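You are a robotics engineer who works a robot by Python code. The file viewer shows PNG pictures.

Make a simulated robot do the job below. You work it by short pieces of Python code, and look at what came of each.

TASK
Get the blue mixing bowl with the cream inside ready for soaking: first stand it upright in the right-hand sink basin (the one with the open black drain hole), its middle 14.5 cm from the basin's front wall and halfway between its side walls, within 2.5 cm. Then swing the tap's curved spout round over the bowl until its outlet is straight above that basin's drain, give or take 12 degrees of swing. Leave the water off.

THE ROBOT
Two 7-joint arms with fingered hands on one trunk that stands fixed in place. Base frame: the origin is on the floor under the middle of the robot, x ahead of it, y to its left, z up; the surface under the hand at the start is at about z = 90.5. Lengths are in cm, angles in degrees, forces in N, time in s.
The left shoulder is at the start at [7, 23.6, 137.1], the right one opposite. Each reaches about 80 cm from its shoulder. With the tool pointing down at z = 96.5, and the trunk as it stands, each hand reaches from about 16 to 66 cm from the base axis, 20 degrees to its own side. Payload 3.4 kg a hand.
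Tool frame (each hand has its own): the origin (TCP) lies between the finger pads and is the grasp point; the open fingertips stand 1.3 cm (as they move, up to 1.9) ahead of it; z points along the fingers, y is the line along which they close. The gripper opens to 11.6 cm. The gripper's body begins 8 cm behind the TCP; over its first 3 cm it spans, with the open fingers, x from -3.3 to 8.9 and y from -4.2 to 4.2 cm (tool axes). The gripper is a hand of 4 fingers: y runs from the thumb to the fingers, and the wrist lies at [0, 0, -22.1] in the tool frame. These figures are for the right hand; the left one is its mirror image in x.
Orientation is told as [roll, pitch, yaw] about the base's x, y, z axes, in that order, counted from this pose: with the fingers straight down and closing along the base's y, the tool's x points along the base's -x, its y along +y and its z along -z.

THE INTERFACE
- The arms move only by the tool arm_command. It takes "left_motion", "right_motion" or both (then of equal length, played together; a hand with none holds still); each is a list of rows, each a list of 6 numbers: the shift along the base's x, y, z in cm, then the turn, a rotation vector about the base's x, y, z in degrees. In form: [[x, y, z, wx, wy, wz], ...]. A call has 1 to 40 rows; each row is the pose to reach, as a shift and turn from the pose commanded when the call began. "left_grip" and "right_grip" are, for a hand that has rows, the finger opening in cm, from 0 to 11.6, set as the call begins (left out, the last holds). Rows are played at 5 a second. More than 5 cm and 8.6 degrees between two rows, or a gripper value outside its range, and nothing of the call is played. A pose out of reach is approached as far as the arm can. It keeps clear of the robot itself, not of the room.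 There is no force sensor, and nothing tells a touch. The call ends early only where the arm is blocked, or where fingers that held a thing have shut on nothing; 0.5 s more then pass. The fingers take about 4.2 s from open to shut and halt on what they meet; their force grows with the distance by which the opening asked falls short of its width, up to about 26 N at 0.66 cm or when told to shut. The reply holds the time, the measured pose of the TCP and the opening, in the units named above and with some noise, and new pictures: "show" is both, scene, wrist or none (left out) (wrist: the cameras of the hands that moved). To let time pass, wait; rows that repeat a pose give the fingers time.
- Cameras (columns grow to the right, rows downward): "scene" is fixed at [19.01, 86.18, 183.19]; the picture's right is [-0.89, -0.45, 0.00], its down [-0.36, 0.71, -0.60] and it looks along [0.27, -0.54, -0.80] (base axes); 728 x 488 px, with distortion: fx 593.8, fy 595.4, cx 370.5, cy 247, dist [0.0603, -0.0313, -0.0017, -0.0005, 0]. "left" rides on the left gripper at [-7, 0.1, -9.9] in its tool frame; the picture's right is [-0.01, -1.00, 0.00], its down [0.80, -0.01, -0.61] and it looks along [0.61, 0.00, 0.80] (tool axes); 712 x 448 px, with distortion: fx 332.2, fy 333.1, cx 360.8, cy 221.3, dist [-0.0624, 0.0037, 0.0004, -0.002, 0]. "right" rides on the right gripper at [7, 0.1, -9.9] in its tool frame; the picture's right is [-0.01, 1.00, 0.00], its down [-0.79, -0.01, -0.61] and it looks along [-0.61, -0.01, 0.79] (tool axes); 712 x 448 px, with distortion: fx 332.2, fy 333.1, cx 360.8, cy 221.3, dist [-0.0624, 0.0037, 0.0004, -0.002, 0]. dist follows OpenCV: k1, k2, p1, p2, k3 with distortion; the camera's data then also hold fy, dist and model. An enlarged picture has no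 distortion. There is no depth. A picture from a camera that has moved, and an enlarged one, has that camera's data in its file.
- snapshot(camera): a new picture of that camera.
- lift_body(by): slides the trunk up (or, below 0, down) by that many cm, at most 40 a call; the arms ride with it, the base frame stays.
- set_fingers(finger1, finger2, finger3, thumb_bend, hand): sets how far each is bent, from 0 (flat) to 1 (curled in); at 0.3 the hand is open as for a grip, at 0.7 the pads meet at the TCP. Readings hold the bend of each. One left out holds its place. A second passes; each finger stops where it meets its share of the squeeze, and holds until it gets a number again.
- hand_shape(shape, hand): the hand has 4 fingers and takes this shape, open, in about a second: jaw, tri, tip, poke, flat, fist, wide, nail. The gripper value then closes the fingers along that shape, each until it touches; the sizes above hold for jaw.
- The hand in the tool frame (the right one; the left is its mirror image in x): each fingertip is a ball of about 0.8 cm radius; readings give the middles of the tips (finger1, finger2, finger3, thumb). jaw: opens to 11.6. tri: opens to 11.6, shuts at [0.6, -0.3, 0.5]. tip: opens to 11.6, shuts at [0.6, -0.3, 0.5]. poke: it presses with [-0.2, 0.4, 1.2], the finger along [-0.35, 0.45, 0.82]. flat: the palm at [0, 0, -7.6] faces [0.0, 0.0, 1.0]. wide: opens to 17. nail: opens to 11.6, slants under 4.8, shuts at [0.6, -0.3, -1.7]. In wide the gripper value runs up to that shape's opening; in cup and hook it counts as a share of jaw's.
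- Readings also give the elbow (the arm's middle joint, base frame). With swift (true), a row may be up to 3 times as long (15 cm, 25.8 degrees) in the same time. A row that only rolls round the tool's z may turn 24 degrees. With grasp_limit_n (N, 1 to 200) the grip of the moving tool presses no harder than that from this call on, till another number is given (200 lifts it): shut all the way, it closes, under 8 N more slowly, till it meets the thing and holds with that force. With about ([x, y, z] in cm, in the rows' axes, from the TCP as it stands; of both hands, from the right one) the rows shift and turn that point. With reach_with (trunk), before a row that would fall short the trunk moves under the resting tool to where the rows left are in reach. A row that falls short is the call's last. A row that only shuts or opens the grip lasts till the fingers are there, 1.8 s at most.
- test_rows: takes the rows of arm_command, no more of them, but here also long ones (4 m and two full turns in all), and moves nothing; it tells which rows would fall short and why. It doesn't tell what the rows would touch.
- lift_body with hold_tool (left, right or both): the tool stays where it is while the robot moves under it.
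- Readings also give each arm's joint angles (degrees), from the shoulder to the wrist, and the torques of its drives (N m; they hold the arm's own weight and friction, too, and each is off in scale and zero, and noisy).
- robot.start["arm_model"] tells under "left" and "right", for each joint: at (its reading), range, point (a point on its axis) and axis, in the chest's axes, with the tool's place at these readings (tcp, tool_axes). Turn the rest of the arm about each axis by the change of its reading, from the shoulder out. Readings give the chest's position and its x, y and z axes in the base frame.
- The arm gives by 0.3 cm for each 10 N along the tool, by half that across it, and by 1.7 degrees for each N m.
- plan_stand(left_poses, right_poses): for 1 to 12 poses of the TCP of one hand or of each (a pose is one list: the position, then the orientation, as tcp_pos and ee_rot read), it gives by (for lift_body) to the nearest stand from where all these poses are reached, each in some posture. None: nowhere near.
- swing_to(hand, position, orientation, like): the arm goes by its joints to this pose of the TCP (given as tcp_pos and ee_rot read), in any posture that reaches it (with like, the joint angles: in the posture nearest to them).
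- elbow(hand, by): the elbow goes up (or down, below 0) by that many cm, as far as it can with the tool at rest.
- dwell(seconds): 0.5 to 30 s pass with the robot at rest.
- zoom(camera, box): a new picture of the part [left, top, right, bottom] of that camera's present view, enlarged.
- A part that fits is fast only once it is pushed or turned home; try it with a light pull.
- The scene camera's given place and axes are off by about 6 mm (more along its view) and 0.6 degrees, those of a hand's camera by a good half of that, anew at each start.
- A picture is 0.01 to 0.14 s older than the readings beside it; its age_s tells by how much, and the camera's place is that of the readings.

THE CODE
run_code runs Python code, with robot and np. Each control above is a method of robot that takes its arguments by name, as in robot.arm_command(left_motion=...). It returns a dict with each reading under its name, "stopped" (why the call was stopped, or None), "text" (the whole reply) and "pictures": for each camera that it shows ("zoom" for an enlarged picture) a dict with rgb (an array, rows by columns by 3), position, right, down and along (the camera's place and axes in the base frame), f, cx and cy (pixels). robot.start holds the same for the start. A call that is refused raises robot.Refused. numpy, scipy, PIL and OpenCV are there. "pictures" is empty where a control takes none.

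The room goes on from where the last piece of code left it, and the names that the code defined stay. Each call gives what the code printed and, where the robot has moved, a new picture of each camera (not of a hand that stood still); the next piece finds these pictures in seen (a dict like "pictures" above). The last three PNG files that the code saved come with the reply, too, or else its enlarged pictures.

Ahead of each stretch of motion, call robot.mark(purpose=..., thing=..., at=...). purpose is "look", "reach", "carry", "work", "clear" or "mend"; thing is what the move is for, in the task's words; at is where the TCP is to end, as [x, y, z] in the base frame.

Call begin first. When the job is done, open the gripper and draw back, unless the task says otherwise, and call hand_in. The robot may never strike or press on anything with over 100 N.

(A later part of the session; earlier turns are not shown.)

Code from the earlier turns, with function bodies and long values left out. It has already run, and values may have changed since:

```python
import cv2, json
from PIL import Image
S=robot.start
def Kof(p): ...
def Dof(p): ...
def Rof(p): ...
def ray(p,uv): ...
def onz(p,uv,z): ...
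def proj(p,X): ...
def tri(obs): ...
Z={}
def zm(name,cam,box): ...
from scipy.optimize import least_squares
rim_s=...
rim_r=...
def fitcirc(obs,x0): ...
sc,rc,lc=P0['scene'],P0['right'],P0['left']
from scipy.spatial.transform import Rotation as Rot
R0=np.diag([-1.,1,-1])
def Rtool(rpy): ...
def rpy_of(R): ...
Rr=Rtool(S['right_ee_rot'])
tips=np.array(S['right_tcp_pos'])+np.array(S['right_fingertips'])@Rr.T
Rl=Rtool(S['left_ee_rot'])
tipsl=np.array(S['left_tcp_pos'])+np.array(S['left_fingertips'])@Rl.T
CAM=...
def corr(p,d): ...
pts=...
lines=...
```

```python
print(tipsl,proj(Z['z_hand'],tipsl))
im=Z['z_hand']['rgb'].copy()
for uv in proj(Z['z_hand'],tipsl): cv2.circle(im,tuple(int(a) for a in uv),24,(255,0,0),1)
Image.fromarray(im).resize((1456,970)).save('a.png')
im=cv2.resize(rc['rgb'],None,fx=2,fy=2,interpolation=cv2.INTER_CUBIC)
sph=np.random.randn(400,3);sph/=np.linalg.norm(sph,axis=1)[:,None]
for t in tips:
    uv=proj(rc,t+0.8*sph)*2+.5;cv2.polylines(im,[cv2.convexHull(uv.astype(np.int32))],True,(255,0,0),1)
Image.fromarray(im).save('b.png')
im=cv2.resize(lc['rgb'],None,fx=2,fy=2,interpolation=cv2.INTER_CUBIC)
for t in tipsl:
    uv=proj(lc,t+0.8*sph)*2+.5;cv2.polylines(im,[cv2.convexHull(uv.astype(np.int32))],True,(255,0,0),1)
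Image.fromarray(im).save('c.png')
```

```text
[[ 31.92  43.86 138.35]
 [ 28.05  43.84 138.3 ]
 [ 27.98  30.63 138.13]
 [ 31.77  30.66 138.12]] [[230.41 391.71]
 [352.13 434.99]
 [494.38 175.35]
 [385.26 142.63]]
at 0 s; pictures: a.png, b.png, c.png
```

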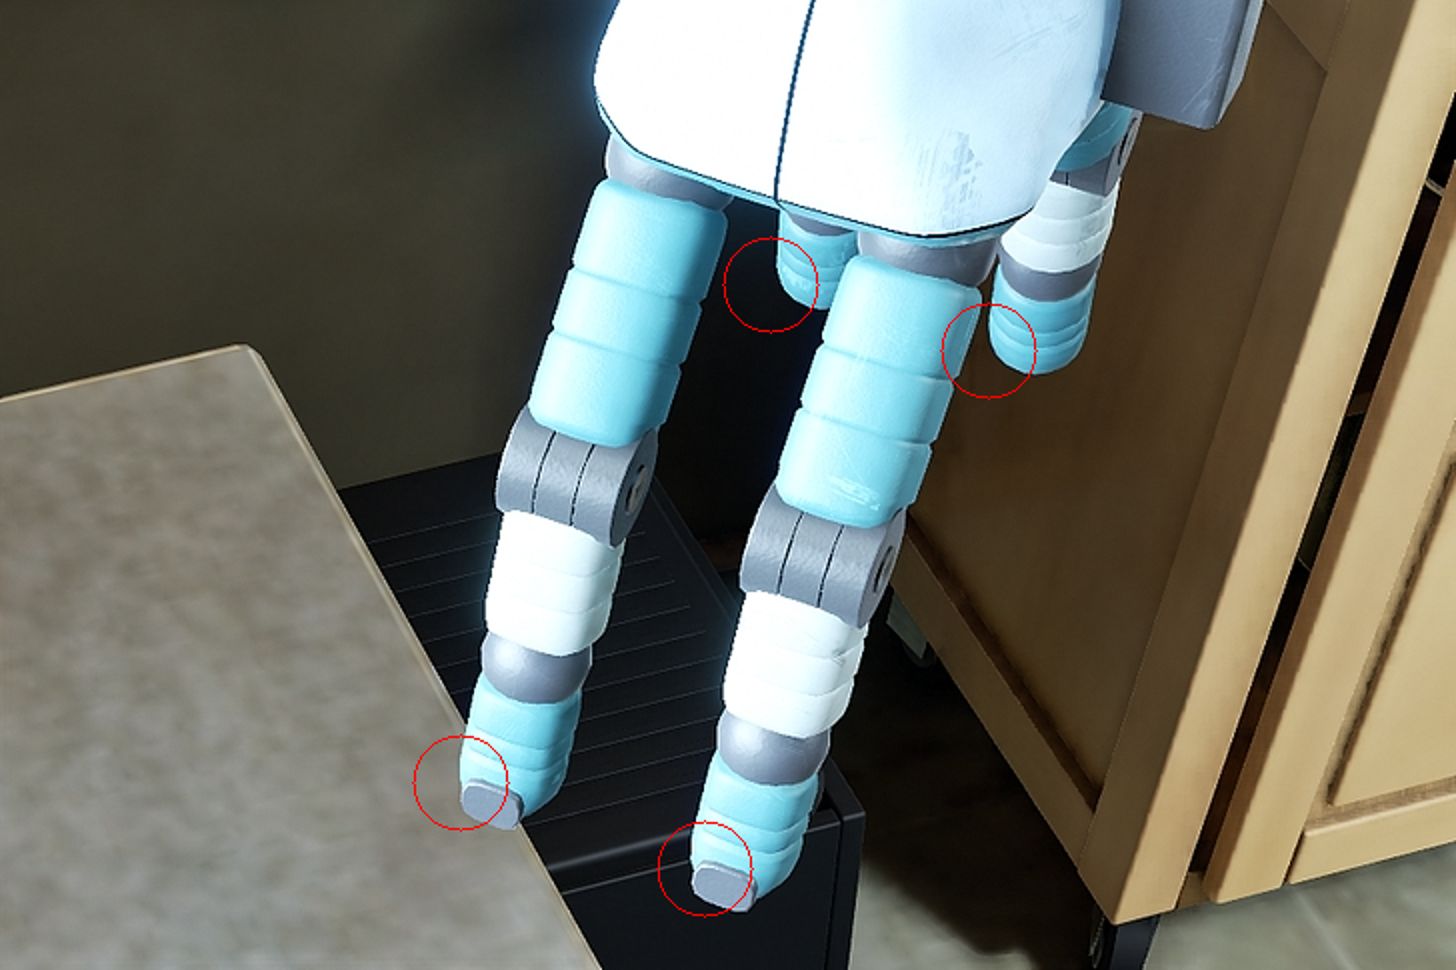

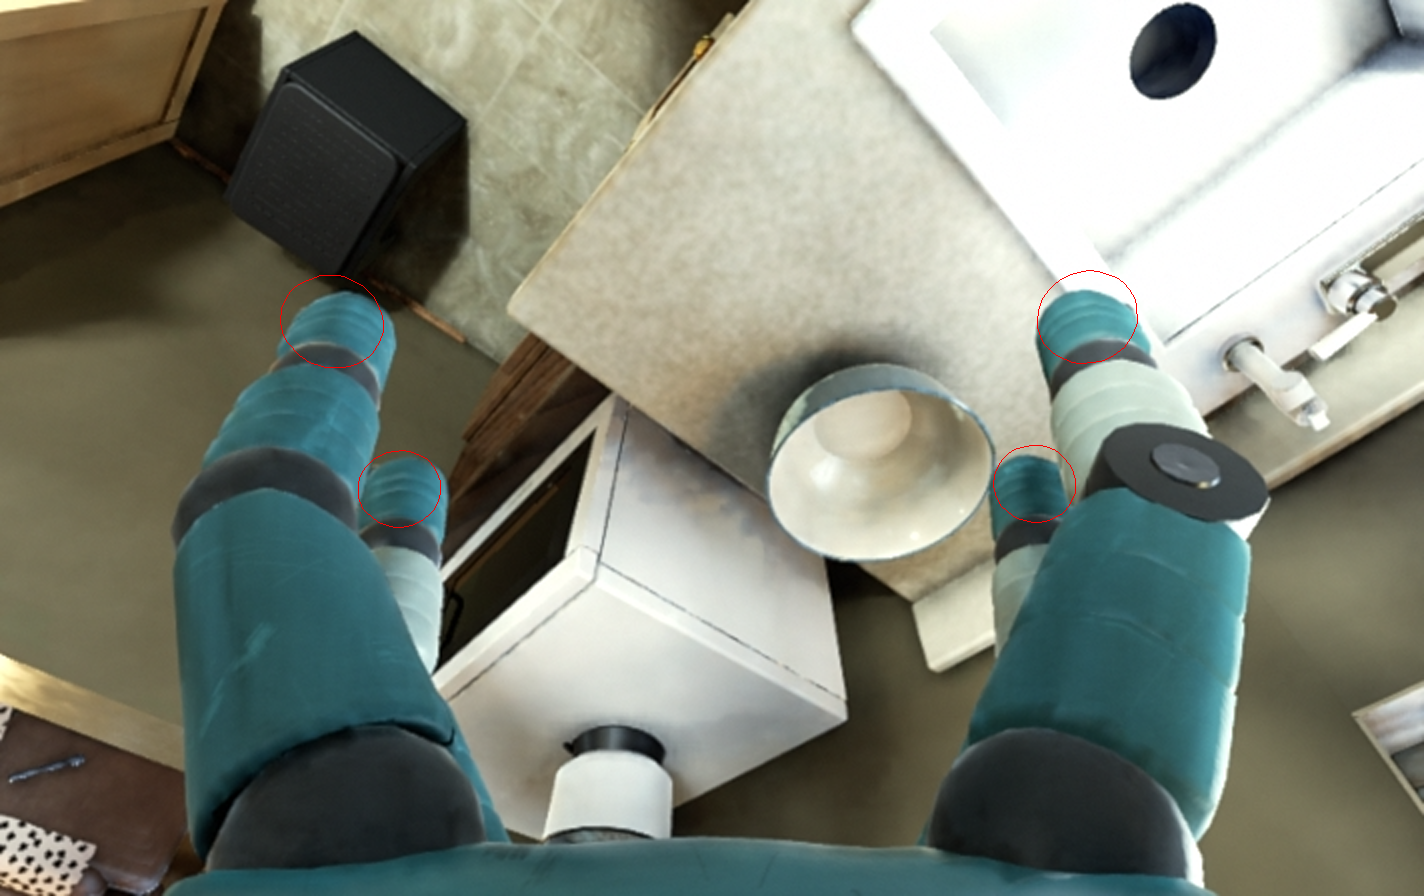

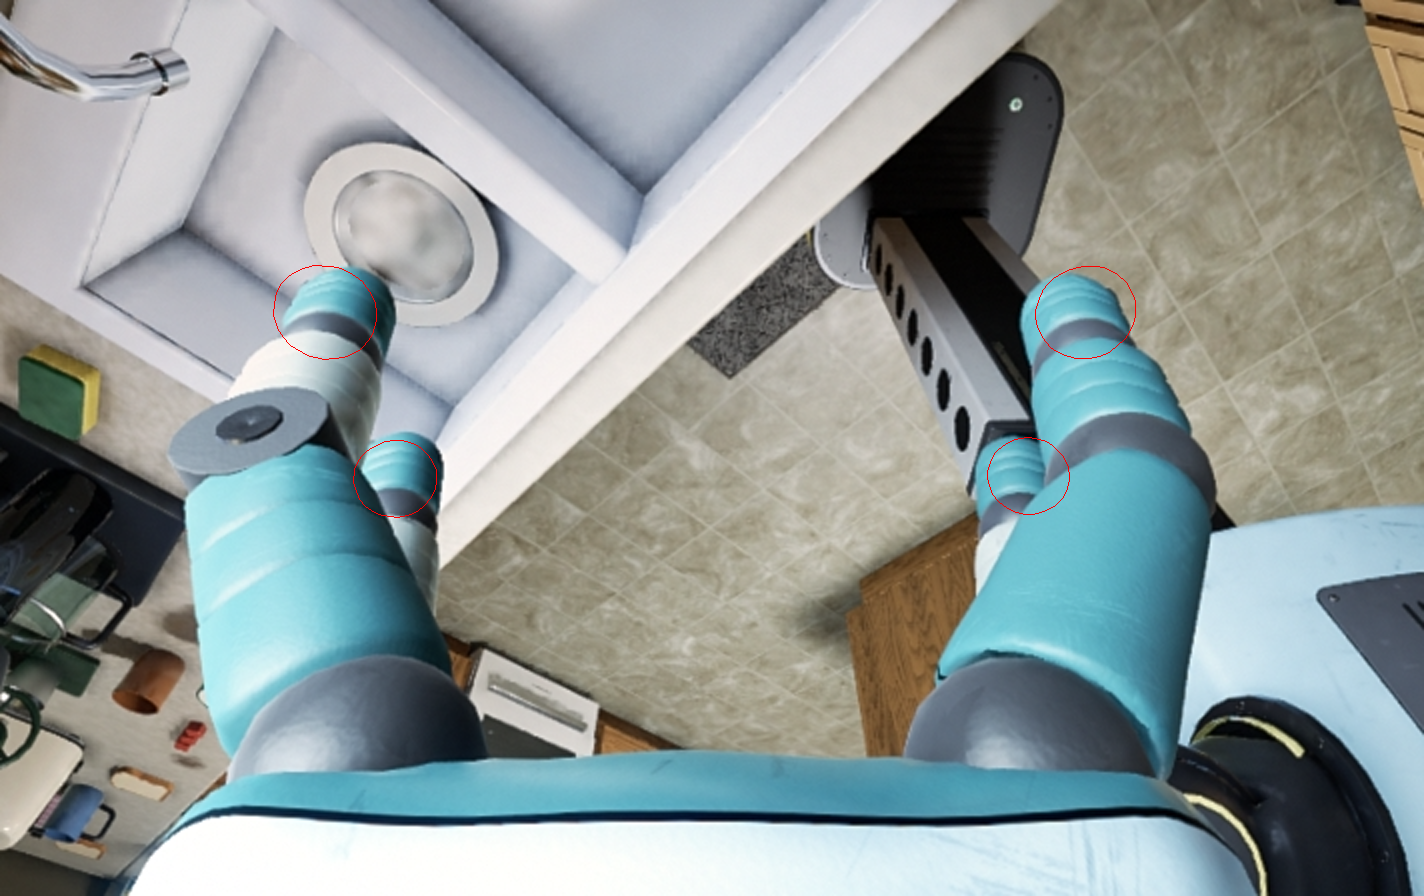

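```python
names=dict(th=45,zc=91,uc=31.5,vc=-52,zs=92,us=37,vs=-17,zm=91.5,u0=41.5,u1=79,v0=-13,zf=75,u0f=41.5,u1f=79,v0f=-13,v1f=23,bx=72.7,by=18.3,bz=101.5,br=10.1)
keys=list(names)
# line: (axis fixed, coordname, zname, obs)
LN=[('u','uc','zc',lines['cfront']),
('v','vc','zc',[('z_hand',[[0,198],[118,173]]),('z_s3',[[120,430],[727,294]]),('z_r2',[[283,135],[562,335]])]),
('v','vs','zs',[('z_sink1',[[0,116],[272,44]]),('z_tap',[[136,54],[330,0]]),('z_sink_r',[[119,72],[305,299]])]),
('u','us','zs',[('z_sink1',[[290,55],[512,484]]),('z_sink2',[[492,0],[727,436]]),('z_sink_r',[[118,58],[170,0]]),('z_l2',[[711,76],[340,448]])]),
('v','v0','zm',[('z_sink1',[[0,195],[225,132]]),('z_tap',[[284,61],[510,0]])]),
('u','u0','zm',[('z_sink1',[[232,142],[399,484]]),('z_sink2',[[374,0],[495,250],[552,370],[609,484]])]),
('u','u1','zm',[('z_r3',[[142,260],[534,0]]),('z_sink_r',[[398,344],[711,137]]),('z_l1',[[391,0],[231,448]])]),
('v','v0f','zf',[('z_tap',[[320,158],[727,43]]),('z_sink1',[[0,371],[200,312]])]),
('u','u1f','zf',[('z_sink_r',[[345,271],[661,39]]),('z_l1',[[540,88],[391,417]])]),
('u','u0f','zf',[('z_sink1',[[200,312],[276,484]]),('z_sink2',[[250,0],[381,286]]),('z_l2',[[379,268],[620,0]])]),
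('v','v1f','zf',[('z_l2',[[379,268],[93,0]]),('z_sink_r',[[661,39]])]),
]
tipobs=np.array([[254,388],[370,430],[518,164],[410,131]])
def unpack(x):
    d=x[:18].reshape(3,6);m=dict(zip(keys,x[18:]))
    return d,m,{n:corr(Z[n],d[CAM[n]]) for n in CAM}
def resid(x,zprior=1.0):
    d,m,C=unpack(x);out=[]
    out+=list(d[0]/np.array([.5,.5,.8,.45,.45,.45]))+list(d[1]/np.array([.25,.25,.35,.3,.3,.3]))+list(d[2]/np.array([.25,.25,.35,.3,.3,.3]))
    t=np.radians(m['th']);U=np.array([np.cos(t),np.sin(t),0]);V=np.array([-np.sin(t),np.cos(t),0])
    for k,o in pts.items():
        (n1,a),(n2,b)=o;d1=ray(C[n1],a)[0];d2=ray(C[n2],b)[0];n=np.cross(d1,d2);n/=np.linalg.norm(n)
        out.append(n@(C[n1]['position']-C[n2]['position'])/(0.25 if k in('K1','K2','L') else 0.13))
    for ax,cn,zn,obs in LN:
        for n,uv in obs:
            X=onz(C[n],uv,m[zn]).reshape(-1,3);out+=list((X@(U if ax=='u' else V)-m[cn])/0.15)
    for n,uv in [('z_bowl',rim_s),('z_bowl_r',rim_r)]:
        X=onz(C[n],uv,m['bz']);out+=list((np.hypot(X[:,0]-m['bx'],X[:,1]-m['by'])-m['br'])/0.15)
    out+=list((proj(C['z_hand'],tipsl)-tipobs).ravel()/7)
    out.append((m['zc']-90.5)/zprior)
    return np.array(out)
x0=np.r_[np.zeros(18),list(names.values())]
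r=least_squares(resid,x0);d,m,C=unpack(r.x)
print(d);sd=np.sqrt(np.diag(np.linalg.inv(r.jac.T@r.jac)))
print({k:(round(float(v),2),round(float(s),2)) for (k,v),s in zip(m.items(),sd[18:])});print(r.fun)
t=np.radians(m['th']);U=np.array([np.cos(t),np.sin(t),0]);V=np.array([-np.sin(t),np.cos(t),0])
for k,o in pts.items():
    X,e=tri([(C[n],uv) for n,uv in o]);print(k,X,e,round(X@U,2),round(X@V,2))
```

```text
[[-0.25 -0.35  0.42  0.49  0.29  0.15]
 [ 0.02 -0.12 -0.15 -0.28 -0.07  0.22]
 [ 0.13  0.11 -0.16 -0.06 -0.01 -0.13]]
{'th': (45.05, 0.2), 'zc': (90.42, 0.47), 'uc': (31.61, 0.23), 'vc': (-53.71, 0.53), 'zs': (91.68, 0.39), 'us': (37.43, 0.19), 'vs': (-16.97, 0.29), 'zm': (91.32, 0.68), 'u0': (41.96, 0.28), 'u1': (79.38, 0.51), 'v0': (-12.94, 0.47), 'zf': (75.4, 0.78), 'u0f': (41.97, 0.25), 'u1f': (79.27, 0.46), 'v0f': (-12.82, 0.46), 'v1f': (22.95, 0.42), 'bx': (73.42, 0.34), 'by': (18.64, 0.26), 'bz': (100.88, 0.35), 'br': (10.23, 0.07)}
[-0.51 -0.7   0.52  1.1   0.65  0.34  0.09 -0.47 -0.42 -0.93 -0.22  0.73
  0.51  0.42 -0.45 -0.2  -0.02 -0.42  1.31 -1.69 -0.98  0.11  1.19  0.7
  0.55 -0.1  -0.51 -1.    0.08 -0.2   0.07  0.03 -0.13  0.15  0.   -0.14
 -0.15  0.24  0.41  0.14 -1.15  0.72 -0.12 -0.62  0.22 -0.07 -0.47  0.84
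  0.11  0.01  0.17  0.78 -0.64 -0.52  0.2   0.22  0.54  0.23 -1.67  0.01
  0.3   0.41 -0.03  0.13 -0.46 -0.02  0.35 -0.2  -0.18 -0.23  0.05  0.43
  0.12  0.81 -0.11 -0.01 -0.7   0.09 -0.08 -0.07  1.1  -0.21 -0.82 -1.14
  1.44 -0.3   0.    0.17  0.88 -0.2  -0.41 -0.07 -0.38  0.35 -0.19 -0.17
 -0.08 -0.38  0.05  0.81  0.55  0.1  -0.09  0.31 -0.35 -0.3  -0.22 -0.09
  0.51  0.91  0.2   0.51  0.09  0.08  0.14 -0.17 -0.07 -0.26 -0.46  0.33
 -0.28 -0.08  0.19  0.01 -0.14 -0.17 -0.34  0.09 -0.14 -0.76 -0.72  0.72
  0.17 -0.    0.33  0.3  -0.45 -0.86 -0.24 -0.55  0.74 -0.24  0.12  0.16
 -0.2   0.11 -0.08]
A [ 60.1  -14.97  90.79] [0.08, 0.08] 31.86 -53.12
B [38.54 14.63 91.72] [0.11, 0.11] 37.58 -16.94
C [38.82 20.54 91.46] [0.06, 0.06] 41.96 -12.97
D [65.19 47.11 91.43] [0.01, 0.01] 79.4 -12.86
E [42.1  49.25 75.21] [0.08, 0.08] 64.6 4.99
F [58.41 61.45 97.7 ] [0.05, 0.05] 84.76 2.07
G [62.82 57.03 97.74] [0.04, 0.04] 84.74 -4.18
H [ 65.65  54.5  103.61] [0.01, 0.01] 84.96 -7.96
I [ 77.38  -6.73 105.83] [0.03, 0.03] 49.9 -59.52
J [101.12  16.93 105.8 ] [0.07, 0.07] 83.42 -59.61
K1 [13.39 45.91 91.21] [0.01, 0.01] 41.95 22.95
K2 [10.32 49.01 91.31] [0.02, 0.02] 41.98 27.32
L [ 14.   -11.48  28.56] [0.01, 0.01] 1.77 -18.01
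at 0 s; pictures: none, as the robot has not moved
```

```python
zm('z_tap2','scene',[180,355,300,488]);CAM['z_tap2']=0
zm('z_tap3','scene',[250,400,370,488]);CAM['z_tap3']=0
zm('z_l3','left',[0,0,110,70]);CAM['z_l3']=2
```

```text
z_tap2 (485, 728, 3) 2192.3 842.0 -395.4 [ 0.27 -0.54 -0.8 ]
z_tap3 (485, 728, 3) 3320.1 700.3 -849.4 [ 0.27 -0.54 -0.8 ]
z_l3 (449, 712, 3) 1679.8 2037.8 1250.8 [-0.62  0.01 -0.78]
at 0 s; pictures: z_tap2.png, z_tap3.png, z_l3.png
```

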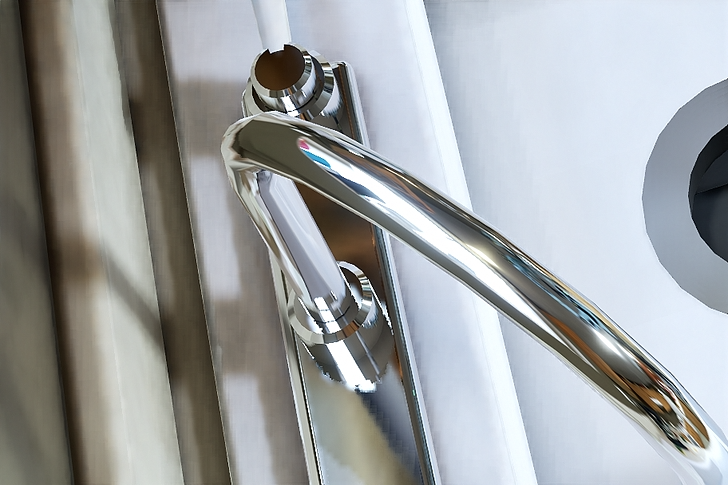

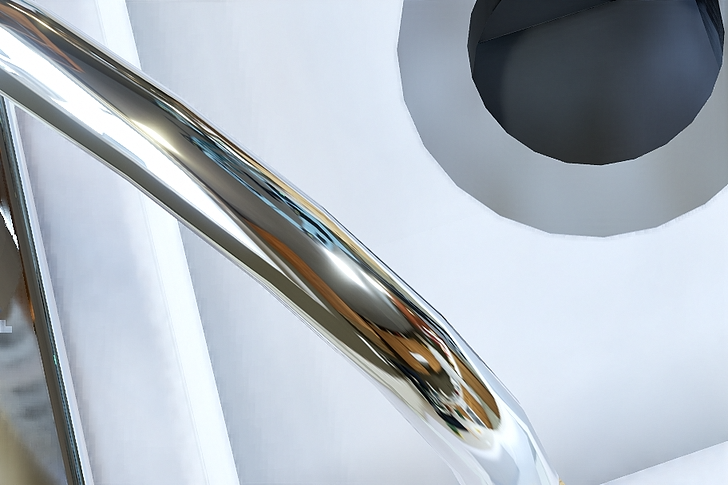

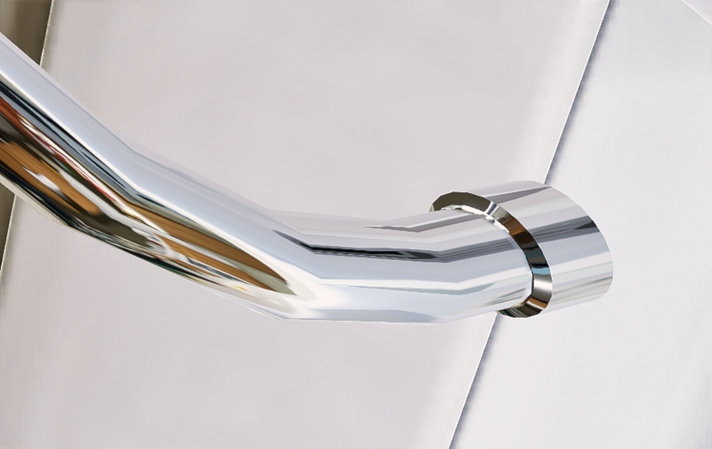

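```python
d,m,C=unpack(r.x)
def onplane(p,uv,n,c):
    dd=ray(p,uv);o=p['position'];return o+dd*((c-o@n)/(dd@n))[:,None]
X=onplane(C['z_tap2'],[[327,297],[333,303],[300,250],[270,200],[343,330]],U,84.78);print(X,X@V)
piv=84.78*U+(X@V)[:3].mean()*V;print('pivot',piv)
sp_s=[[250,160],[255,143],[290,146],[350,178],[420,217],[480,258],[560,318],[620,368],[670,420],[705,475]]
sp_l=[[0,110],[100,192],[200,237],[290,266],[400,272],[490,256],[560,242]]
import matplotlib;matplotlib.use('Agg');import matplotlib.pyplot as plt
fig,ax=plt.subplots(2,3,figsize=(14,9))
for a,ph in zip(ax.ravel(),[176,180,184,188,192,196]):
    e=np.array([np.cos(np.radians(ph)),np.sin(np.radians(ph)),0]);n=np.array([-e[1],e[0],0])
    for nm,uv in [('z_tap2',sp_s),('z_l3',sp_l)]:
        X=onplane(C[nm],uv,n,piv@n);a.plot((X-piv)@e,X[:,2],'o-')
    a.set_title(ph);a.axis('equal');a.grid()
plt.savefig('a.png')
```

```text
[[ 51.48  68.4   96.79]
 [ 51.71  68.17  95.22]
 [ 51.41  68.47 102.23]
 [ 51.24  68.64 107.76]
 [ 51.29  68.59  93.62]] [11.88 11.56 11.99 12.22 12.15]
pivot [51.53 68.35  0.  ]
Traceback (most recent call last):
  File "code10", line 9, in <module>
    import matplotlib;matplotlib.use('Agg');import matplotlib.pyplot as plt
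    ^^^^^^^^^^^^^^^^^
ModuleNotFoundError: No module named 'matplotlib'
at 0 s; pictures: none, as the robot has not moved
```

```python
for ph in [160,165,170,175,180,185]:
    e=np.array([np.cos(np.radians(ph)),np.sin(np.radians(ph)),0]);n=np.array([-e[1],e[0],0])
    print(ph)
    for nm,uv in [('z_tap2',sp_s),('z_l3',sp_l)]:
        X=onplane(C[nm],uv,n,piv@n);print('  ',[(round(float(a),1),round(float(b),1)) for a,b in zip((X-piv)@e,X[:,2])])
```

```text
160
   [(-0.3, 109.8), (2.3, 115.8), (7.2, 124.1), (12.1, 130.7), (16.6, 136.4), (19.4, 139.6), (22.5, 142.7), (24.5, 144.3), (25.8, 144.7), (26.7, 143.6)]
   [(17.9, 111.8), (19.4, 110.4), (20.5, 108.5), (21.4, 106.5), (21.9, 103.5), (22.0, 100.6), (22.0, 98.1)]
165
   [(-0.2, 110.1), (1.5, 114.2), (4.9, 119.5), (8.8, 123.3), (12.7, 127.0), (15.4, 129.0), (18.6, 130.7), (20.7, 131.5), (22.3, 131.1), (23.3, 128.9)]
   [(17.3, 113.4), (18.7, 112.2), (19.7, 110.5), (20.5, 108.7), (21.0, 105.9), (21.1, 103.2), (21.1, 100.8)]
170
   [(-0.2, 110.2), (1.1, 113.5), (3.8, 117.0), (6.9, 119.1), (10.3, 121.1), (12.8, 121.9), (15.9, 122.3), (18.0, 122.0), (19.7, 120.7), (20.7, 117.5)]
   [(16.9, 114.9), (18.2, 113.9), (19.1, 112.3), (19.8, 110.7), (20.3, 108.1), (20.4, 105.5), (20.4, 103.3)]
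175
   [(-0.1, 110.3), (0.9, 113.0), (3.1, 115.5), (5.8, 116.3), (8.7, 117.1), (11.0, 116.8), (14.0, 115.9), (16.1, 114.7), (17.8, 112.3), (18.9, 108.2)]
   [(16.6, 116.4), (17.8, 115.5), (18.7, 114.1), (19.3, 112.6), (19.8, 110.2), (19.8, 107.8), (19.9, 105.6)]
180
   [(-0.1, 110.3), (0.7, 112.7), (2.6, 114.5), (5.0, 114.4), (7.6, 114.1), (9.8, 113.0), (12.6, 110.9), (14.6, 108.7), (16.3, 105.4), (17.4, 100.5)]
   [(16.4, 117.8), (17.6, 117.0), (18.4, 115.8), (19.0, 114.4), (19.4, 112.2), (19.5, 109.9), (19.5, 107.9)]
185
   [(-0.1, 110.4), (0.6, 112.5), (2.3, 113.7), (4.4, 112.9), (6.8, 111.7), (8.8, 109.9), (11.5, 106.8), (13.5, 103.7), (15.2, 99.6), (16.3, 93.7)]
   [(16.4, 119.2), (17.5, 118.5), (18.3, 117.4), (18.8, 116.2), (19.2, 114.1), (19.3, 111.9), (19.3, 110.0)]
at 0 s; pictures: none, as the robot has not moved
```

```python
bc=np.array([m['bx'],m['by']]);bz=m['bz']
sil_s=np.array([[165,308],[190,348],[215,378],[250,405],[290,425],[330,434],[365,435],[410,429],[450,415],[490,392],[520,363],[540,330],[553,290]])
sil_r=np.array([[166,215],[176,180],[195,143],[230,103],[280,74],[330,61],[360,60],[400,66],[440,82],[470,104]])
zz=np.arange(90.5,101,0.5)
for n,s in [('z_bowl',sil_s),('z_bowl_r',sil_r)]:
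    rr=np.array([np.linalg.norm(onz(C[n],s,z)[:,:2]-bc,axis=1) for z in zz])
    print(n,[(float(z),round(float(a.min()),2),int(a.argmin())) for z,a in zip(zz,rr)])
print(fitcirc([(C['z_bowl'],[[283,345],[300,305],[340,278],[375,270],[420,277],[455,297],[472,325]]),(C['z_bowl_r'],[[240,170],[255,205],[300,226],[350,219],[390,192],[408,150],[395,112]])],[73,18,91,4]))
zm('z_bowl2','scene',[225,150,335,215]);CAM['z_bowl2']=0
zm('z_hand2','scene',[400,0,600,200]);CAM['z_hand2']=0
```

```text
z_bowl [(90.5, 5.3, 7), (91.0, 5.73, 7), (91.5, 6.16, 7), (92.0, 6.59, 7), (92.5, 7.03, 7), (93.0, 7.46, 7), (93.5, 7.9, 7), (94.0, 8.31, 8), (94.5, 8.64, 3), (95.0, 8.91, 3), (95.5, 9.12, 11), (96.0, 9.27, 12), (96.5, 9.36, 12), (97.0, 9.48, 12), (97.5, 9.62, 12), (98.0, 9.78, 12), (98.5, 9.95, 0), (99.0, 10.02, 0), (99.5, 10.11, 0), (100.0, 10.22, 0), (100.5, 10.36, 0)]
z_bowl_r [(90.5, 6.12, 4), (91.0, 6.44, 4), (91.5, 6.76, 4), (92.0, 7.08, 4), (92.5, 7.4, 4), (93.0, 7.72, 4), (93.5, 8.04, 4), (94.0, 8.36, 4), (94.5, 8.67, 3), (95.0, 8.88, 2), (95.5, 9.08, 2), (96.0, 9.22, 9), (96.5, 9.34, 9), (97.0, 9.47, 9), (97.5, 9.61, 9), (98.0, 9.77, 9), (98.5, 9.87, 0), (99.0, 9.99, 0), (99.5, 10.11, 0), (100.0, 10.25, 0), (100.5, 10.41, 0)]
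(array([73.39, 18.68, 91.71,  4.93]), np.float64(0.07499018799410348))
z_bowl2 (485, 728, 3) 3948.1 963.1 668.8 [ 0.27 -0.54 -0.8 ]
z_hand2 (485, 728, 3) 1461.5 47.8 599.3 [ 0.27 -0.54 -0.8 ]
at 0 s; pictures: z_bowl2.png, z_hand2.png
```

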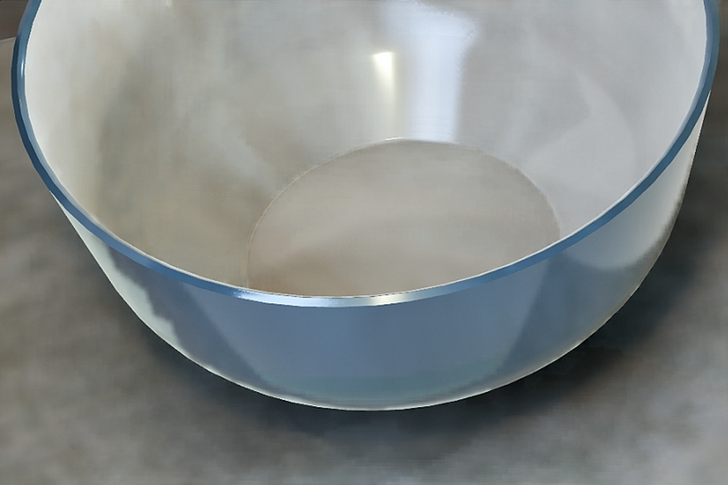

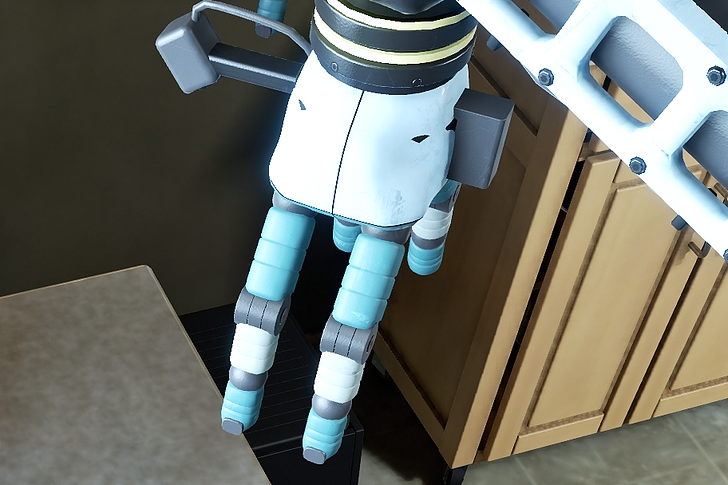

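```python
d,m,C=unpack(r.x)
pl=np.array(S['left_tcp_pos'])
for xx,uv in [(1.9,[[463,116],[412,278],[386,368],[370,430]]),(-1.9,[[335,78],[288,238],[268,328],[254,388]])]:
    X=onplane(C['z_hand'],uv,Rl[:,0],pl@Rl[:,0]+xx);print((X-pl)@Rl)
for uv in [[124,213],[170,166],[541,170],[565,232],[178,385],[515,385]]:
    print(uv,[( (onplane(C['lc'],[uv],Rl[:,0],pl@Rl[:,0]+xx)-pl)@Rl)[0] for xx in (-1.9,-2.9)])
AM=S['arm_model']['left']
def fk(q,chest=None,axes=None,A=AM,allp=False):
    chest=np.array(S['chest position'] if chest is None else chest);axes=np.array(S['chest axes'] if axes is None else axes)
    Rm=np.eye(3);t=np.zeros(3);P=[]
    for i in range(7):
        a=np.array(A['axis'][i]);p=np.array(A['point'][i])
        P.append(Rm@p+t)
        Ri=Rot.from_rotvec(a/np.linalg.norm(a)*np.radians(q[i]-A['at'][i])).as_matrix()
        t=t+Rm@(p-Ri@p);Rm=Rm@Ri
    tcp=Rm@np.array(A['tcp'])+t;Rt=Rm@np.array(A['tool_axes']).T
    W=axes.T
    if allp: return chest+W@tcp,W@Rt,chest+np.array(P)@W.T
    return chest+W@tcp,W@Rt
p_,R_,P_=fk(S['left_joint angles'],allp=True);print(p_,rpy_of(R_));print(P_)
def grasp_pose(c,zrim,az,tilt,depth,rr,sign):
    # az: direction from the bowl's middle to the grip; sign +1: tool y points outward
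    e=np.array([np.cos(np.radians(az)),np.sin(np.radians(az)),0]);k=np.array([0,0,1.]);t=np.radians(tilt)
    z=-k*np.cos(t)-e*np.sin(t);y=sign*(e*np.cos(t)-k*np.sin(t));x=np.cross(y,z)
    return np.array([c[0],c[1],zrim-depth])+rr*e,np.c_[x,y,z]
tgt=(m['u0f']+14.5)*U+(m['v0f']+m['v1f'])/2*V;print('target',tgt)
for sign in (1,-1):
    g=grasp_pose(bc,bz,175,22,4.8,9.0,sign);h=grasp_pose(tgt,bz-15.1,175,22,4.8,9.0,sign)
    print(g[0],rpy_of(g[1]),h[0])
    for poses in ([g],[h],[g,h]):
        print(robot.plan_stand(left_poses=[list(map(float,np.r_[p,rpy_of(R)])) for p,R in poses])['text'])
```

```text
[[ 1.9   3.19 -8.3 ]
 [ 1.9   5.39 -4.35]
 [ 1.9   6.42 -1.79]
 [ 1.9   6.92  0.27]]
[[-1.9   2.69 -7.92]
 [-1.9   5.04 -4.02]
 [-1.9   5.83 -1.21]
 [-1.9   6.45  0.7 ]]
[124, 213] [array([-1.9 ,  6.  , -3.09]), array([-2.9 ,  4.76, -4.47])]
[170, 166] [array([-1.9 ,  5.96, -0.44]), array([-2.9 ,  4.72, -2.34])]
[541, 170] [array([-1.9 , -6.28, -0.6 ]), array([-2.9 , -5.11, -2.47])]
[565, 232] [array([-1.9 , -5.47, -3.83]), array([-2.9 , -4.45, -5.07])]
[178, 385] [array([-1.9 ,  2.52, -7.66]), array([-2.9 ,  1.96, -8.14])]
[515, 385] [array([-1.9 , -2.77, -7.65]), array([-2.9 , -2.28, -8.13])]
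[ 30.62  40.82 136.92] [-1.03  1.44 -0.88]
[[  7.02  16.8  137.18]
 [  7.02  23.5  137.18]
 [  5.27  30.97 140.06]
 [  3.66  48.49 148.14]
 [ 12.73  47.83 152.62]
 [ 31.18  41.21 159.06]
 [ 31.05  41.13 153.56]]
target [36.31 43.55  0.  ]
[64.45 19.42 96.08] [-22.   0.  85.] [27.34 44.33 80.98]
by: -20.0
by: 0.0
by: -20.0
[64.45 19.42 96.08] [ 22.   0. -95.] [27.34 44.33 80.98]
by: -20.0
by: 0.0
by: -20.0
at 0 s; pictures: scene
```

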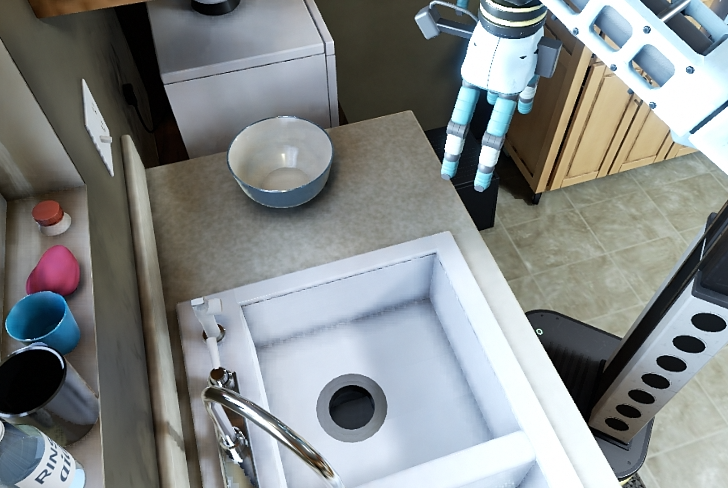

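```python
zm('z_hand3','scene',[405,0,575,110]);CAM['z_hand3']=0
d,m,C=unpack(r.x)
def boxedges(lo,hi):
    import itertools
    c=np.array(list(itertools.product(*zip(lo,hi))));E=[(a,b) for i,a in enumerate(c) for b in c[i+1:] if (a!=b).sum()==1];return E
def drawbox(im,p,pos,R,lo,hi,col,s=2):
    for a,b in boxedges(lo,hi):
        uv=proj(p,[pos+R@a,pos+R@b])*s;cv2.line(im,tuple(map(int,uv[0])),tuple(map(int,uv[1])),col,1)
def drawcirc(im,p,pos,R,z,rad,col,s=2):
    a=np.linspace(0,2*np.pi,90);X=pos+np.c_[rad*np.cos(a),rad*np.sin(a),0*a+z]@R.T
    cv2.polylines(im,[(proj(p,X)*s).astype(np.int32)],True,col,1)
im=cv2.resize(Z['z_hand3']['rgb'],None,fx=2,fy=2,interpolation=cv2.INTER_CUBIC)
drawbox(im,C['z_hand3'],pl,Rl,[-3.3,-4.2,-11],[3.3,4.2,-8],(255,0,0))
drawbox(im,C['z_hand3'],pl,Rl,[-8.9,-2.1,-12.2],[-6,2.1,-9],(0,255,0))
drawbox(im,C['z_hand3'],pl,Rl,[3,-1,-13.5],[4.8,1,-9.5],(255,0,255))
drawcirc(im,C['z_hand3'],pl,Rl,-13.5,3,(255,128,0))
Image.fromarray(im).save('a.png')
```

```text
z_hand3 (485, 728, 3) 2566.4 -147.7 1060.8 [ 0.27 -0.54 -0.8 ]
at 0 s; pictures: z_hand3.png, a.png
```

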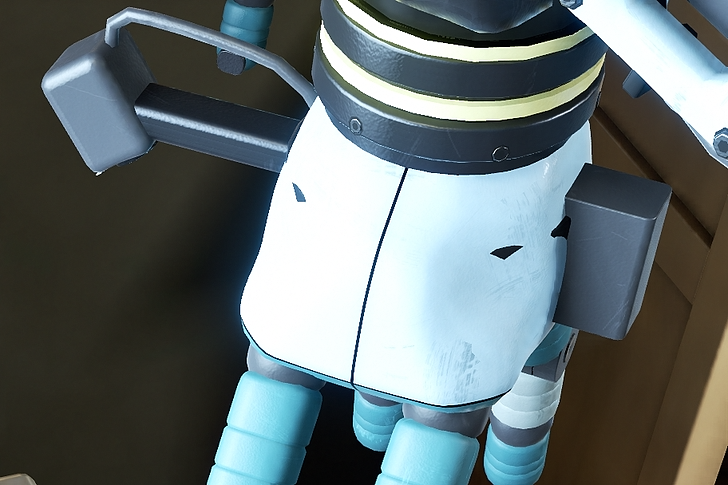

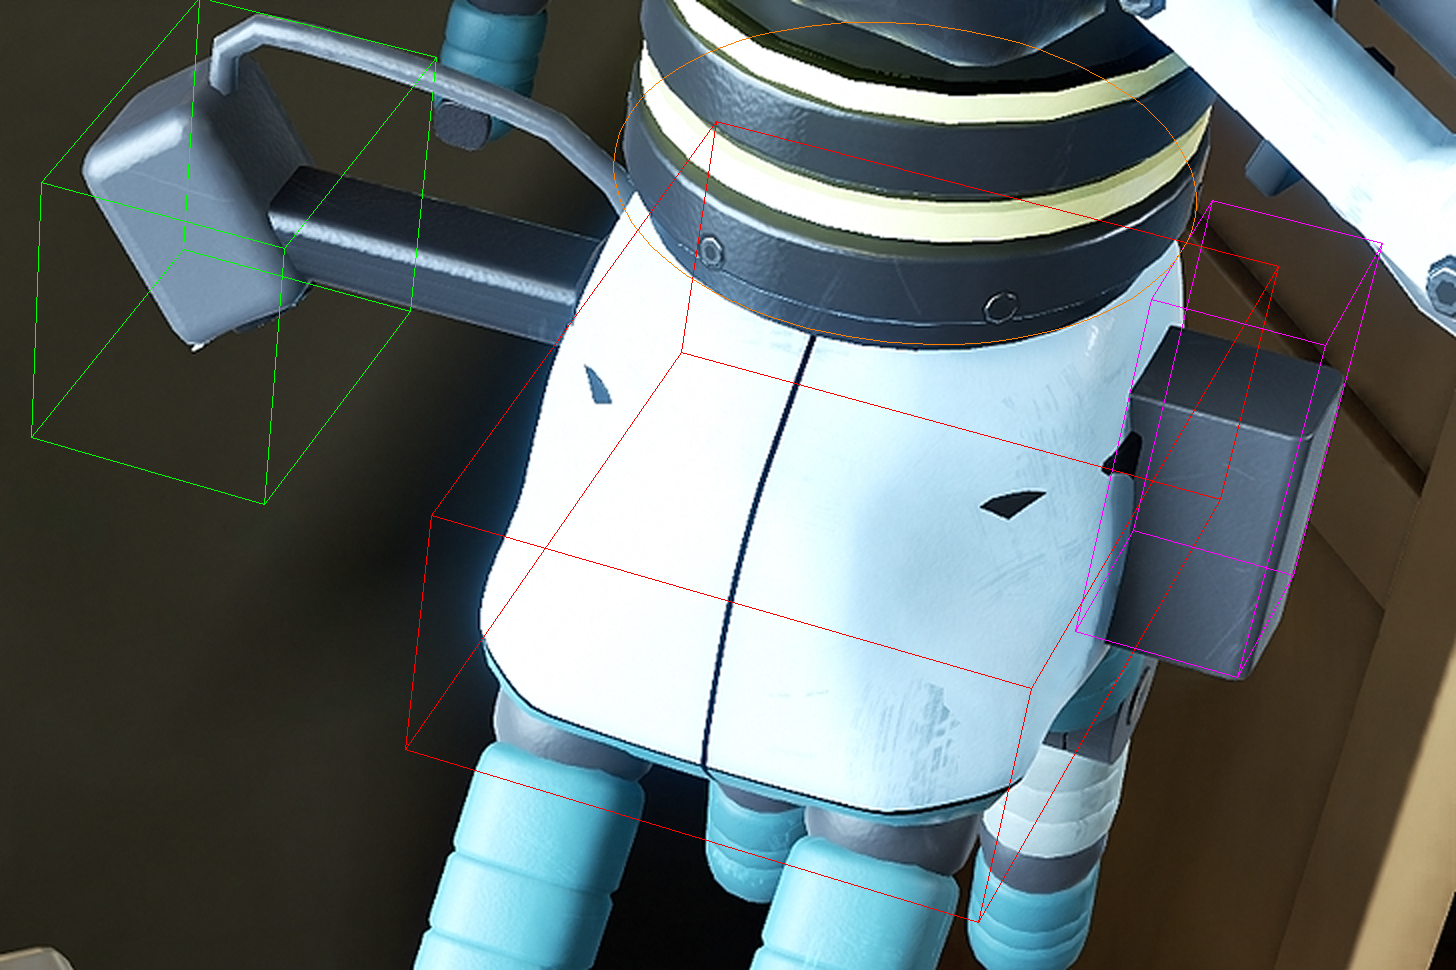

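```python
import itertools
def boxpts(lo,hi,n=5):
    return np.array(list(itertools.product(*[np.linspace(a,b,n) for a,b in zip(lo,hi)])))
def handpts(w):
    P=[boxpts([-3.3,-4.2,-11],[3.3,4.2,-7.6]),boxpts([-3,-3.5,-13],[3,3.5,-11]),boxpts([-8.9,-1.5,-12.3],[-3,1.5,-9]),boxpts([3,-1,-12.5],[4.9,1,-9.2])]
    a=np.linspace(0,2*np.pi,24,endpoint=False)
    for z in np.arange(-13,-27,-1.): 
        rad=3.3 if z>-17.5 else 4.5
        P.append(np.c_[rad*np.cos(a),rad*np.sin(a),0*a+z])
    s=sph[:60]
    for sx in(-1.9,1.9):
        for sy in(-1,1):
            ch=np.array([[2.8,-8],[3.4+1.9*w/11.6,-3.6],[2.2+3.9*w/11.6,-1],[.8+w/2,.7]])
            for (y,z),rad in zip(ch,[1.1,1.4,1,0.9]): P.append(np.array([sx,sy*y,z])+rad*s)
    return np.vstack(P)
def sinkclear(X):
    u=X@U;v=X@V;z=X[:,2]
    dh=np.minimum.reduce([u-m['u0f'],m['u1f']-u,v-m['v0f'],m['v1f']-v]);dz=z-91.8
    return np.where(dh>0,np.where(dz>0,np.hypot(dh,dz),np.minimum(dh,z-75.4)),np.where(dz>0,dz,np.maximum(dh,dz)))
H=handpts(4.5)
for tilt in (20,25,30):
  for sign in (1,-1):
    out=[]
    for az in range(150,200,5):
        p,R=grasp_pose(tgt,85.8,az,tilt,5.6,8.75,sign);out.append((az,round(float(sinkclear(p+H@R.T).min()),1)))
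    print(tilt,sign,out)
def rows_to(p0,R0_,poses):
    return [list(map(float,np.r_[p-p0,Rot.from_matrix(R@R0_.T).as_rotvec(degrees=True)])) for p,R in poses]
for sign in (1,-1):
  for az in (165,175):
    g=grasp_pose(bc,bz,az,27,5.6,8.75,sign)
    pre=(g[0]-g[1][:,2]*10,g[1])
    print(sign,az,robot.test_rows(left_motion=rows_to(pl,Rl,[pre,g]))['text'])
```

```text
20 1 [(150, 1.1), (155, 1.3), (160, 1.1), (165, 1.0), (170, 1.0), (175, 1.2), (180, 0.5), (185, -0.2), (190, -0.9), (195, -1.4)]
20 -1 [(150, 1.1), (155, 1.2), (160, 0.4), (165, -0.4), (170, -0.9), (175, -1.3), (180, -1.5), (185, -1.8), (190, -1.9), (195, -1.9)]
25 1 [(150, 0.3), (155, 0.5), (160, 0.3), (165, 0.2), (170, 0.2), (175, 0.4), (180, 0.0), (185, -0.8), (190, -1.5), (195, -2.0)]
25 -1 [(150, 0.3), (155, 0.5), (160, -0.0), (165, -0.9), (170, -1.4), (175, -1.8), (180, -2.1), (185, -2.4), (190, -2.6), (195, -2.6)]
30 1 [(150, -0.5), (155, -0.4), (160, -0.6), (165, -0.6), (170, -0.5), (175, -0.2), (180, -0.5), (185, -1.4), (190, -2.1), (195, -2.6)]
30 -1 [(150, -0.5), (155, -0.3), (160, -0.4), (165, -1.3), (170, -1.8), (175, -2.4), (180, -2.7), (185, -3.0), (190, -3.1), (195, -3.1)]
1 165 left hand would fall short: row 1, 2 (row 1: joint 1, 2 at its end (1 is at the shoulder); short by 1.8 cm and 3.0 degrees; another posture of the arm reaches the last pose; with reach_with the robot looks for a place from which the rows are in reach)
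left fingertips at the last pose, as now bent (base frame): [[60.1, 24.3, 91.7], [59.1, 20.6, 91.6], [70.5, 17.6, 97.7], [71.5, 21.2, 97.7]]
1 175 left hand would fall short: row 1, 2 (row 1: joint 1, 2 at its end (1 is at the shoulder); short by 3.0 cm and 5.0 degrees; another posture of the arm reaches the last pose; with reach_with the robot looks for a place from which the rows are in reach)
left fingertips at the last pose, as now bent (base frame): [[59.4, 21.9, 91.7], [59.0, 18.1, 91.6], [70.7, 17.0, 97.7], [71.1, 20.8, 97.7]]
-1 165 left hand would fall short: row 1, 2 (row 1: joint 1, 2 at its end (1 is at the shoulder); short by 1.9 cm and 4.0 degrees; another posture of the arm reaches the last pose; with reach_with the robot looks for a place from which the rows are in reach)
left fingertips at the last pose, as now bent (base frame): [[70.5, 17.6, 97.6], [71.5, 21.2, 97.6], [60.1, 24.3, 91.7], [59.1, 20.6, 91.7]]
-1 175 left hand would fall short: row 1, 2 (row 1: joint 1, 2 at its end (1 is at the shoulder); short by 3.5 cm and 7.0 degrees; another posture of the arm reaches the last pose; with reach_with the robot looks for a place from which the rows are in reach)
left fingertips at the last pose, as now bent (base frame): [[70.7, 17.0, 97.6], [71.1, 20.8, 97.6], [59.4, 21.9, 91.7], [59.0, 18.1, 91.7]]
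at 0 s; pictures: scene
```

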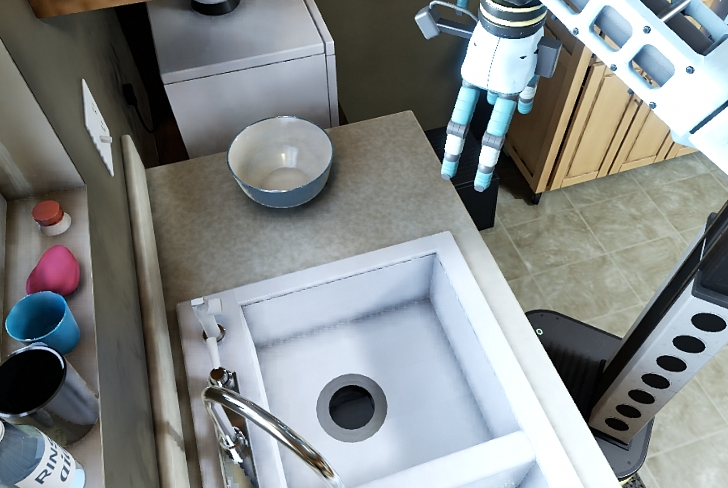

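```python
W0=np.array(S['chest axes']).T
def FK(q,allp=False,dz=0):
    p,R,P=fk(q,allp=True)
    p=W0@(p+[0,0,dz])+off0;R=W0@R;P=(P+[0,0,dz])@W0.T+off0
    return (p,R,P) if allp else (p,R)
off0=np.zeros(3);off0=pl-FK(S['left_joint angles'])[0];print(off0)
rng=np.array(AM['range'])
def IK(p,R,q0,w=0.003,dz=0):
    def f(q):
        a,B=FK(q,dz=dz);return np.r_[a-p,Rot.from_matrix(B@R.T).as_rotvec(degrees=True)*.5,w*(q-q0)]
    s=least_squares(f,np.clip(q0,rng[:,0]+1,rng[:,1]-1),bounds=(rng[:,0],rng[:,1]));return s.x,np.linalg.norm(s.fun[:6])
G=grasp_pose(bc,bz,172,22,5.8,8.5,1);PRE=(G[0]-G[1][:,2]*14,G[1])
PL=grasp_pose(tgt,85.8,160,20,5.8,8.5,1)
print(G[0],PRE[0],rpy_of(G[1]))
np.random.seed(1)
for q0 in [[60,30,0,50,0,60,0],[60,30,-40,50,0,60,-90],[60,30,-40,50,-60,60,-90],[70,20,40,50,-90,70,-120],[70,20,0,50,-56,70,-150],[70,20,-70,50,-56,70,-150]]:
    q0=np.array(q0,float)
    for nm,g in (('pre',PRE),('g',G),('pl',PL)):
        q,e=IK(*g,q0);print(nm,q,round(e,2),FK(q,True)[2][3]);q0=q
    print()
```

```text
[-0.01  0.21  0.56]
[65.   19.82 95.08] [ 59.81  20.55 108.06] [-22.   0.  82.]
pre [  56.46   43.03  -59.69   85.39 -123.09   73.39   28.44] 0.0 [ 25.24  37.07 128.16]
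g [  54.76   22.38  -63.29   46.09 -124.96   53.96   13.88] 0.0 [ 28.59  28.36 124.61]
pl [-21.8   62.21 -26.04  73.06 -82.94  22.29 -49.47] 0.01 [  3.63  43.9  125.18]

pre [  61.68   44.9   -67.48   85.38 -119.23   70.13   30.51] 0.01 [ 25.58  37.6  129.84]
g [  57.42   23.43  -70.22   46.08 -119.92   51.93   15.49] 0.0 [ 28.96  28.69 125.45]
pl [-17.6   65.39 -34.42  73.07 -76.52  19.   -51.13] 0.01 [  4.75  44.46 126.06]

pre [  49.87   39.49  -49.29   85.39 -128.82   77.87   25.08] 0.01 [ 24.78  35.99 125.83]
g [  51.36   20.44  -53.78   46.09 -131.92   56.6    11.33] 0.0 [ 28.1   27.72 123.5 ]
pl [-27.25  53.06  -9.35  73.06 -95.83  30.99 -49.29] 0.01 [  1.22  41.94 122.7 ]

pre [  32.72   10.29   -7.64   85.41 -164.     94.67    0.22] 0.01 [ 23.4   25.01 117.43]
g [  41.78    6.17  -12.75   46.1  -164.     64.83   -3.64] 0.0 [ 26.66  22.74 120.08]
pl [ -20.66   21.54   28.52   73.06 -128.54   57.98  -64.77] 0.0 [  0.01  31.89 114.43]

pre [  33.01   12.18   -9.6    85.4  -161.81   94.16    1.89] 0.01 [ 23.42  25.79 117.65]
g [  41.78    6.17  -12.75   46.1  -164.     64.83   -3.64] 0.0 [ 26.66  22.74 120.08]
pl [ -20.66   21.54   28.52   73.06 -128.53   57.98  -64.77] 0.0 [  0.01  31.89 114.43]

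pre [  54.91   42.33  -57.31   85.38 -124.34   74.41   27.73] 0.01 [ 25.14  36.86 127.64]
g [  53.97   21.99  -61.13   46.09 -126.53   54.57   13.33] 0.0 [ 28.47  28.23 124.35]
pl [-23.22  60.71 -22.73  73.06 -85.46  23.77 -49.09] 0.01 [  3.17  43.61 124.77]
at 0 s; pictures: none, as the robot has not moved
```

```python
qs=np.array(S['left_joint angles'])
qpre,e=IK(*PRE,np.array([55,43,-57,85,-124,74,28.]))
PR=fk(S['right_joint angles'],A=S['arm_model']['right'],allp=True)[2]@W0.T+off0;print(PR)
for s in np.linspace(0,1,11):
    p,R,P=FK(qs+s*(qpre-qs),True);print(round(s,1),p,rpy_of(R),P[3],P[5])
def spout_pose(ph,rad,z,tilt,sign=1):
    e=np.array([np.cos(np.radians(ph)),np.sin(np.radians(ph)),0]);k=np.array([0,0,1.]);t=np.radians(tilt)
    zt=-k*np.cos(t)-e*np.sin(t);y=sign*np.cross(e,k);x=np.cross(y,zt)
    return np.array([piv[0],piv[1],z])+rad*e,np.c_[x,y,zt]
for tilt in (20,40,55):
    q0=np.array([-21.8,62.21,-26.04,73.06,-82.94,22.29,-49.47+100])
    for ph in (174,197,220,244):
        g=spout_pose(ph,17,114.8,tilt);q,e=IK(*g,q0);P=FK(q,True)[2];print(tilt,ph,q,round(e,2),P[3],P[5],rpy_of(g[1]));q0=q
```

```text
[[  6.34 -20.59 137.25]
 [  6.34 -27.27 137.08]
 [ 13.97 -26.27 139.92]
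 [ 31.17 -21.18 147.19]
 [ 36.   -13.25 151.21]
 [ 40.61   5.52 158.46]
 [ 40.67   5.54 152.96]]
0.0 [ 29.92  37.25 138.71] [ 0.55  1.18 -0.85] [  2.9   44.61 150.  ] [ 30.37  37.03 160.85]
0.1 [ 33.14  38.91 135.85] [-3.07 -1.89 11.21] [  4.38  45.96 146.99] [ 32.19  39.94 157.95]
0.2 [ 36.42  39.97 132.57] [-6.73 -3.   22.84] [  6.16  46.84 144.  ] [ 34.35  41.92 154.53]
0.3 [ 39.72  40.3  129.  ] [-9.78 -2.69 33.73] [  8.21  47.22 141.08] [ 36.78  42.86 150.79]
0.4 [ 43.02  39.81 125.26] [-11.98  -1.64  43.69] [ 10.47  47.11 138.32] [ 39.39  42.71 146.91]
0.5 [ 46.26  38.48 121.53] [-13.39  -0.46  52.65] [ 12.9   46.5  135.77] [ 42.07  41.46 143.07]
0.6 [ 49.38  36.32 117.97] [-14.35   0.42  60.59] [ 15.42  45.41 133.49] [ 44.67  39.16 139.41]
0.7 [ 52.34  33.37 114.72] [-15.3    0.79  67.5 ] [ 17.98  43.87 131.51] [ 47.05  35.88 136.07]
0.8 [ 55.1   29.71 111.92] [-16.68   0.68  73.37] [ 20.5   41.9  129.87] [ 49.07  31.78 133.13]
0.9 [ 57.61  25.41 109.68] [-18.85   0.32  78.21] [ 22.91  39.56 128.59] [ 50.61  26.99 130.63]
1.0 [ 59.81  20.55 108.06] [-22.   0.  82.] [ 25.14  36.88 127.68] [ 51.58  21.71 128.58]
20 174 [   8.85   95.37  -31.41   47.45  -52.4    67.26 -147.89] 0.01 [  8.56  47.24 140.57] [ 27.12  70.92 135.61] [  0. -20.  -6.]
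20 197 [   8.8   117.22  -50.52   84.19  -43.65   39.83 -110.48] 0.0 [  6.45  44.95 149.76] [ 28.04  61.17 135.61] [  0. -20.  17.]
20 220 [-17.68 136.25 -37.92  98.52 -35.21  23.76 -75.11] 0.0 [ 14.02  39.63 155.93] [ 32.71  52.56 135.61] [  0. -20.  40.]
20 244 [-33.86 147.   -23.37  94.47 -39.97  29.08 -32.54] 0.0 [ 20.86  35.3  155.94] [ 40.75  46.27 135.61] [  0. -20.  64.]
40 174 [ -27.76  112.2   -50.88   54.14 -142.65  -57.36  -12.93] 0.0 [ 11.74  45.9  145.6 ] [ 20.47  71.62 131.76] [  0. -40.  -6.]
40 197 [  -7.48  129.23  -60.95   96.63 -123.02  -21.53  -18.44] 0.0 [  9.63  42.27 154.05] [ 21.66  59.23 131.76] [ -0. -40.  17.]
40 220 [   6.99  125.07  -50.39  114.64 -132.12   22.      4.87] 0.0 [  6.37  43.18 153.04] [ 27.6   48.29 131.76] [ -0. -40.  40.]
40 244 [ -25.13  128.73  -13.11  109.43 -115.38   46.51   25.69] 0.0 [ 15.83  41.28 152.86] [ 37.83  40.29 131.76] [ -0. -40.  64.]
55 174 [ -22.16  105.43  -56.2    53.01 -128.02  -62.47  -26.53] 0.0 [  9.66  46.8  143.15] [ 16.59  72.03 127.5 ] [ -0. -55.  -6.]
55 197 [-14.65 127.79 -64.69 100.55 -81.61 -39.83 -57.29] 0.01 [ 11.16  42.73 152.96] [ 17.93  58.08 127.5 ] [  0. -55.  17.]
55 220 [-33.34 147.   -44.51 121.06 -20.17 -41.83 -78.91] 0.0 [ 19.95  36.03 156.01] [ 24.61  45.77 127.5 ] [  0. -55.  40.]
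55 244 [ -38.71  147.    -15.84  115.04   45.46  -48.04 -117.12] 0.0 [ 22.47  35.04 154.71] [ 36.13  36.77 127.51] [ -0. -55.  64.]
at 0 s; pictures: none, as the robot has not moved
```

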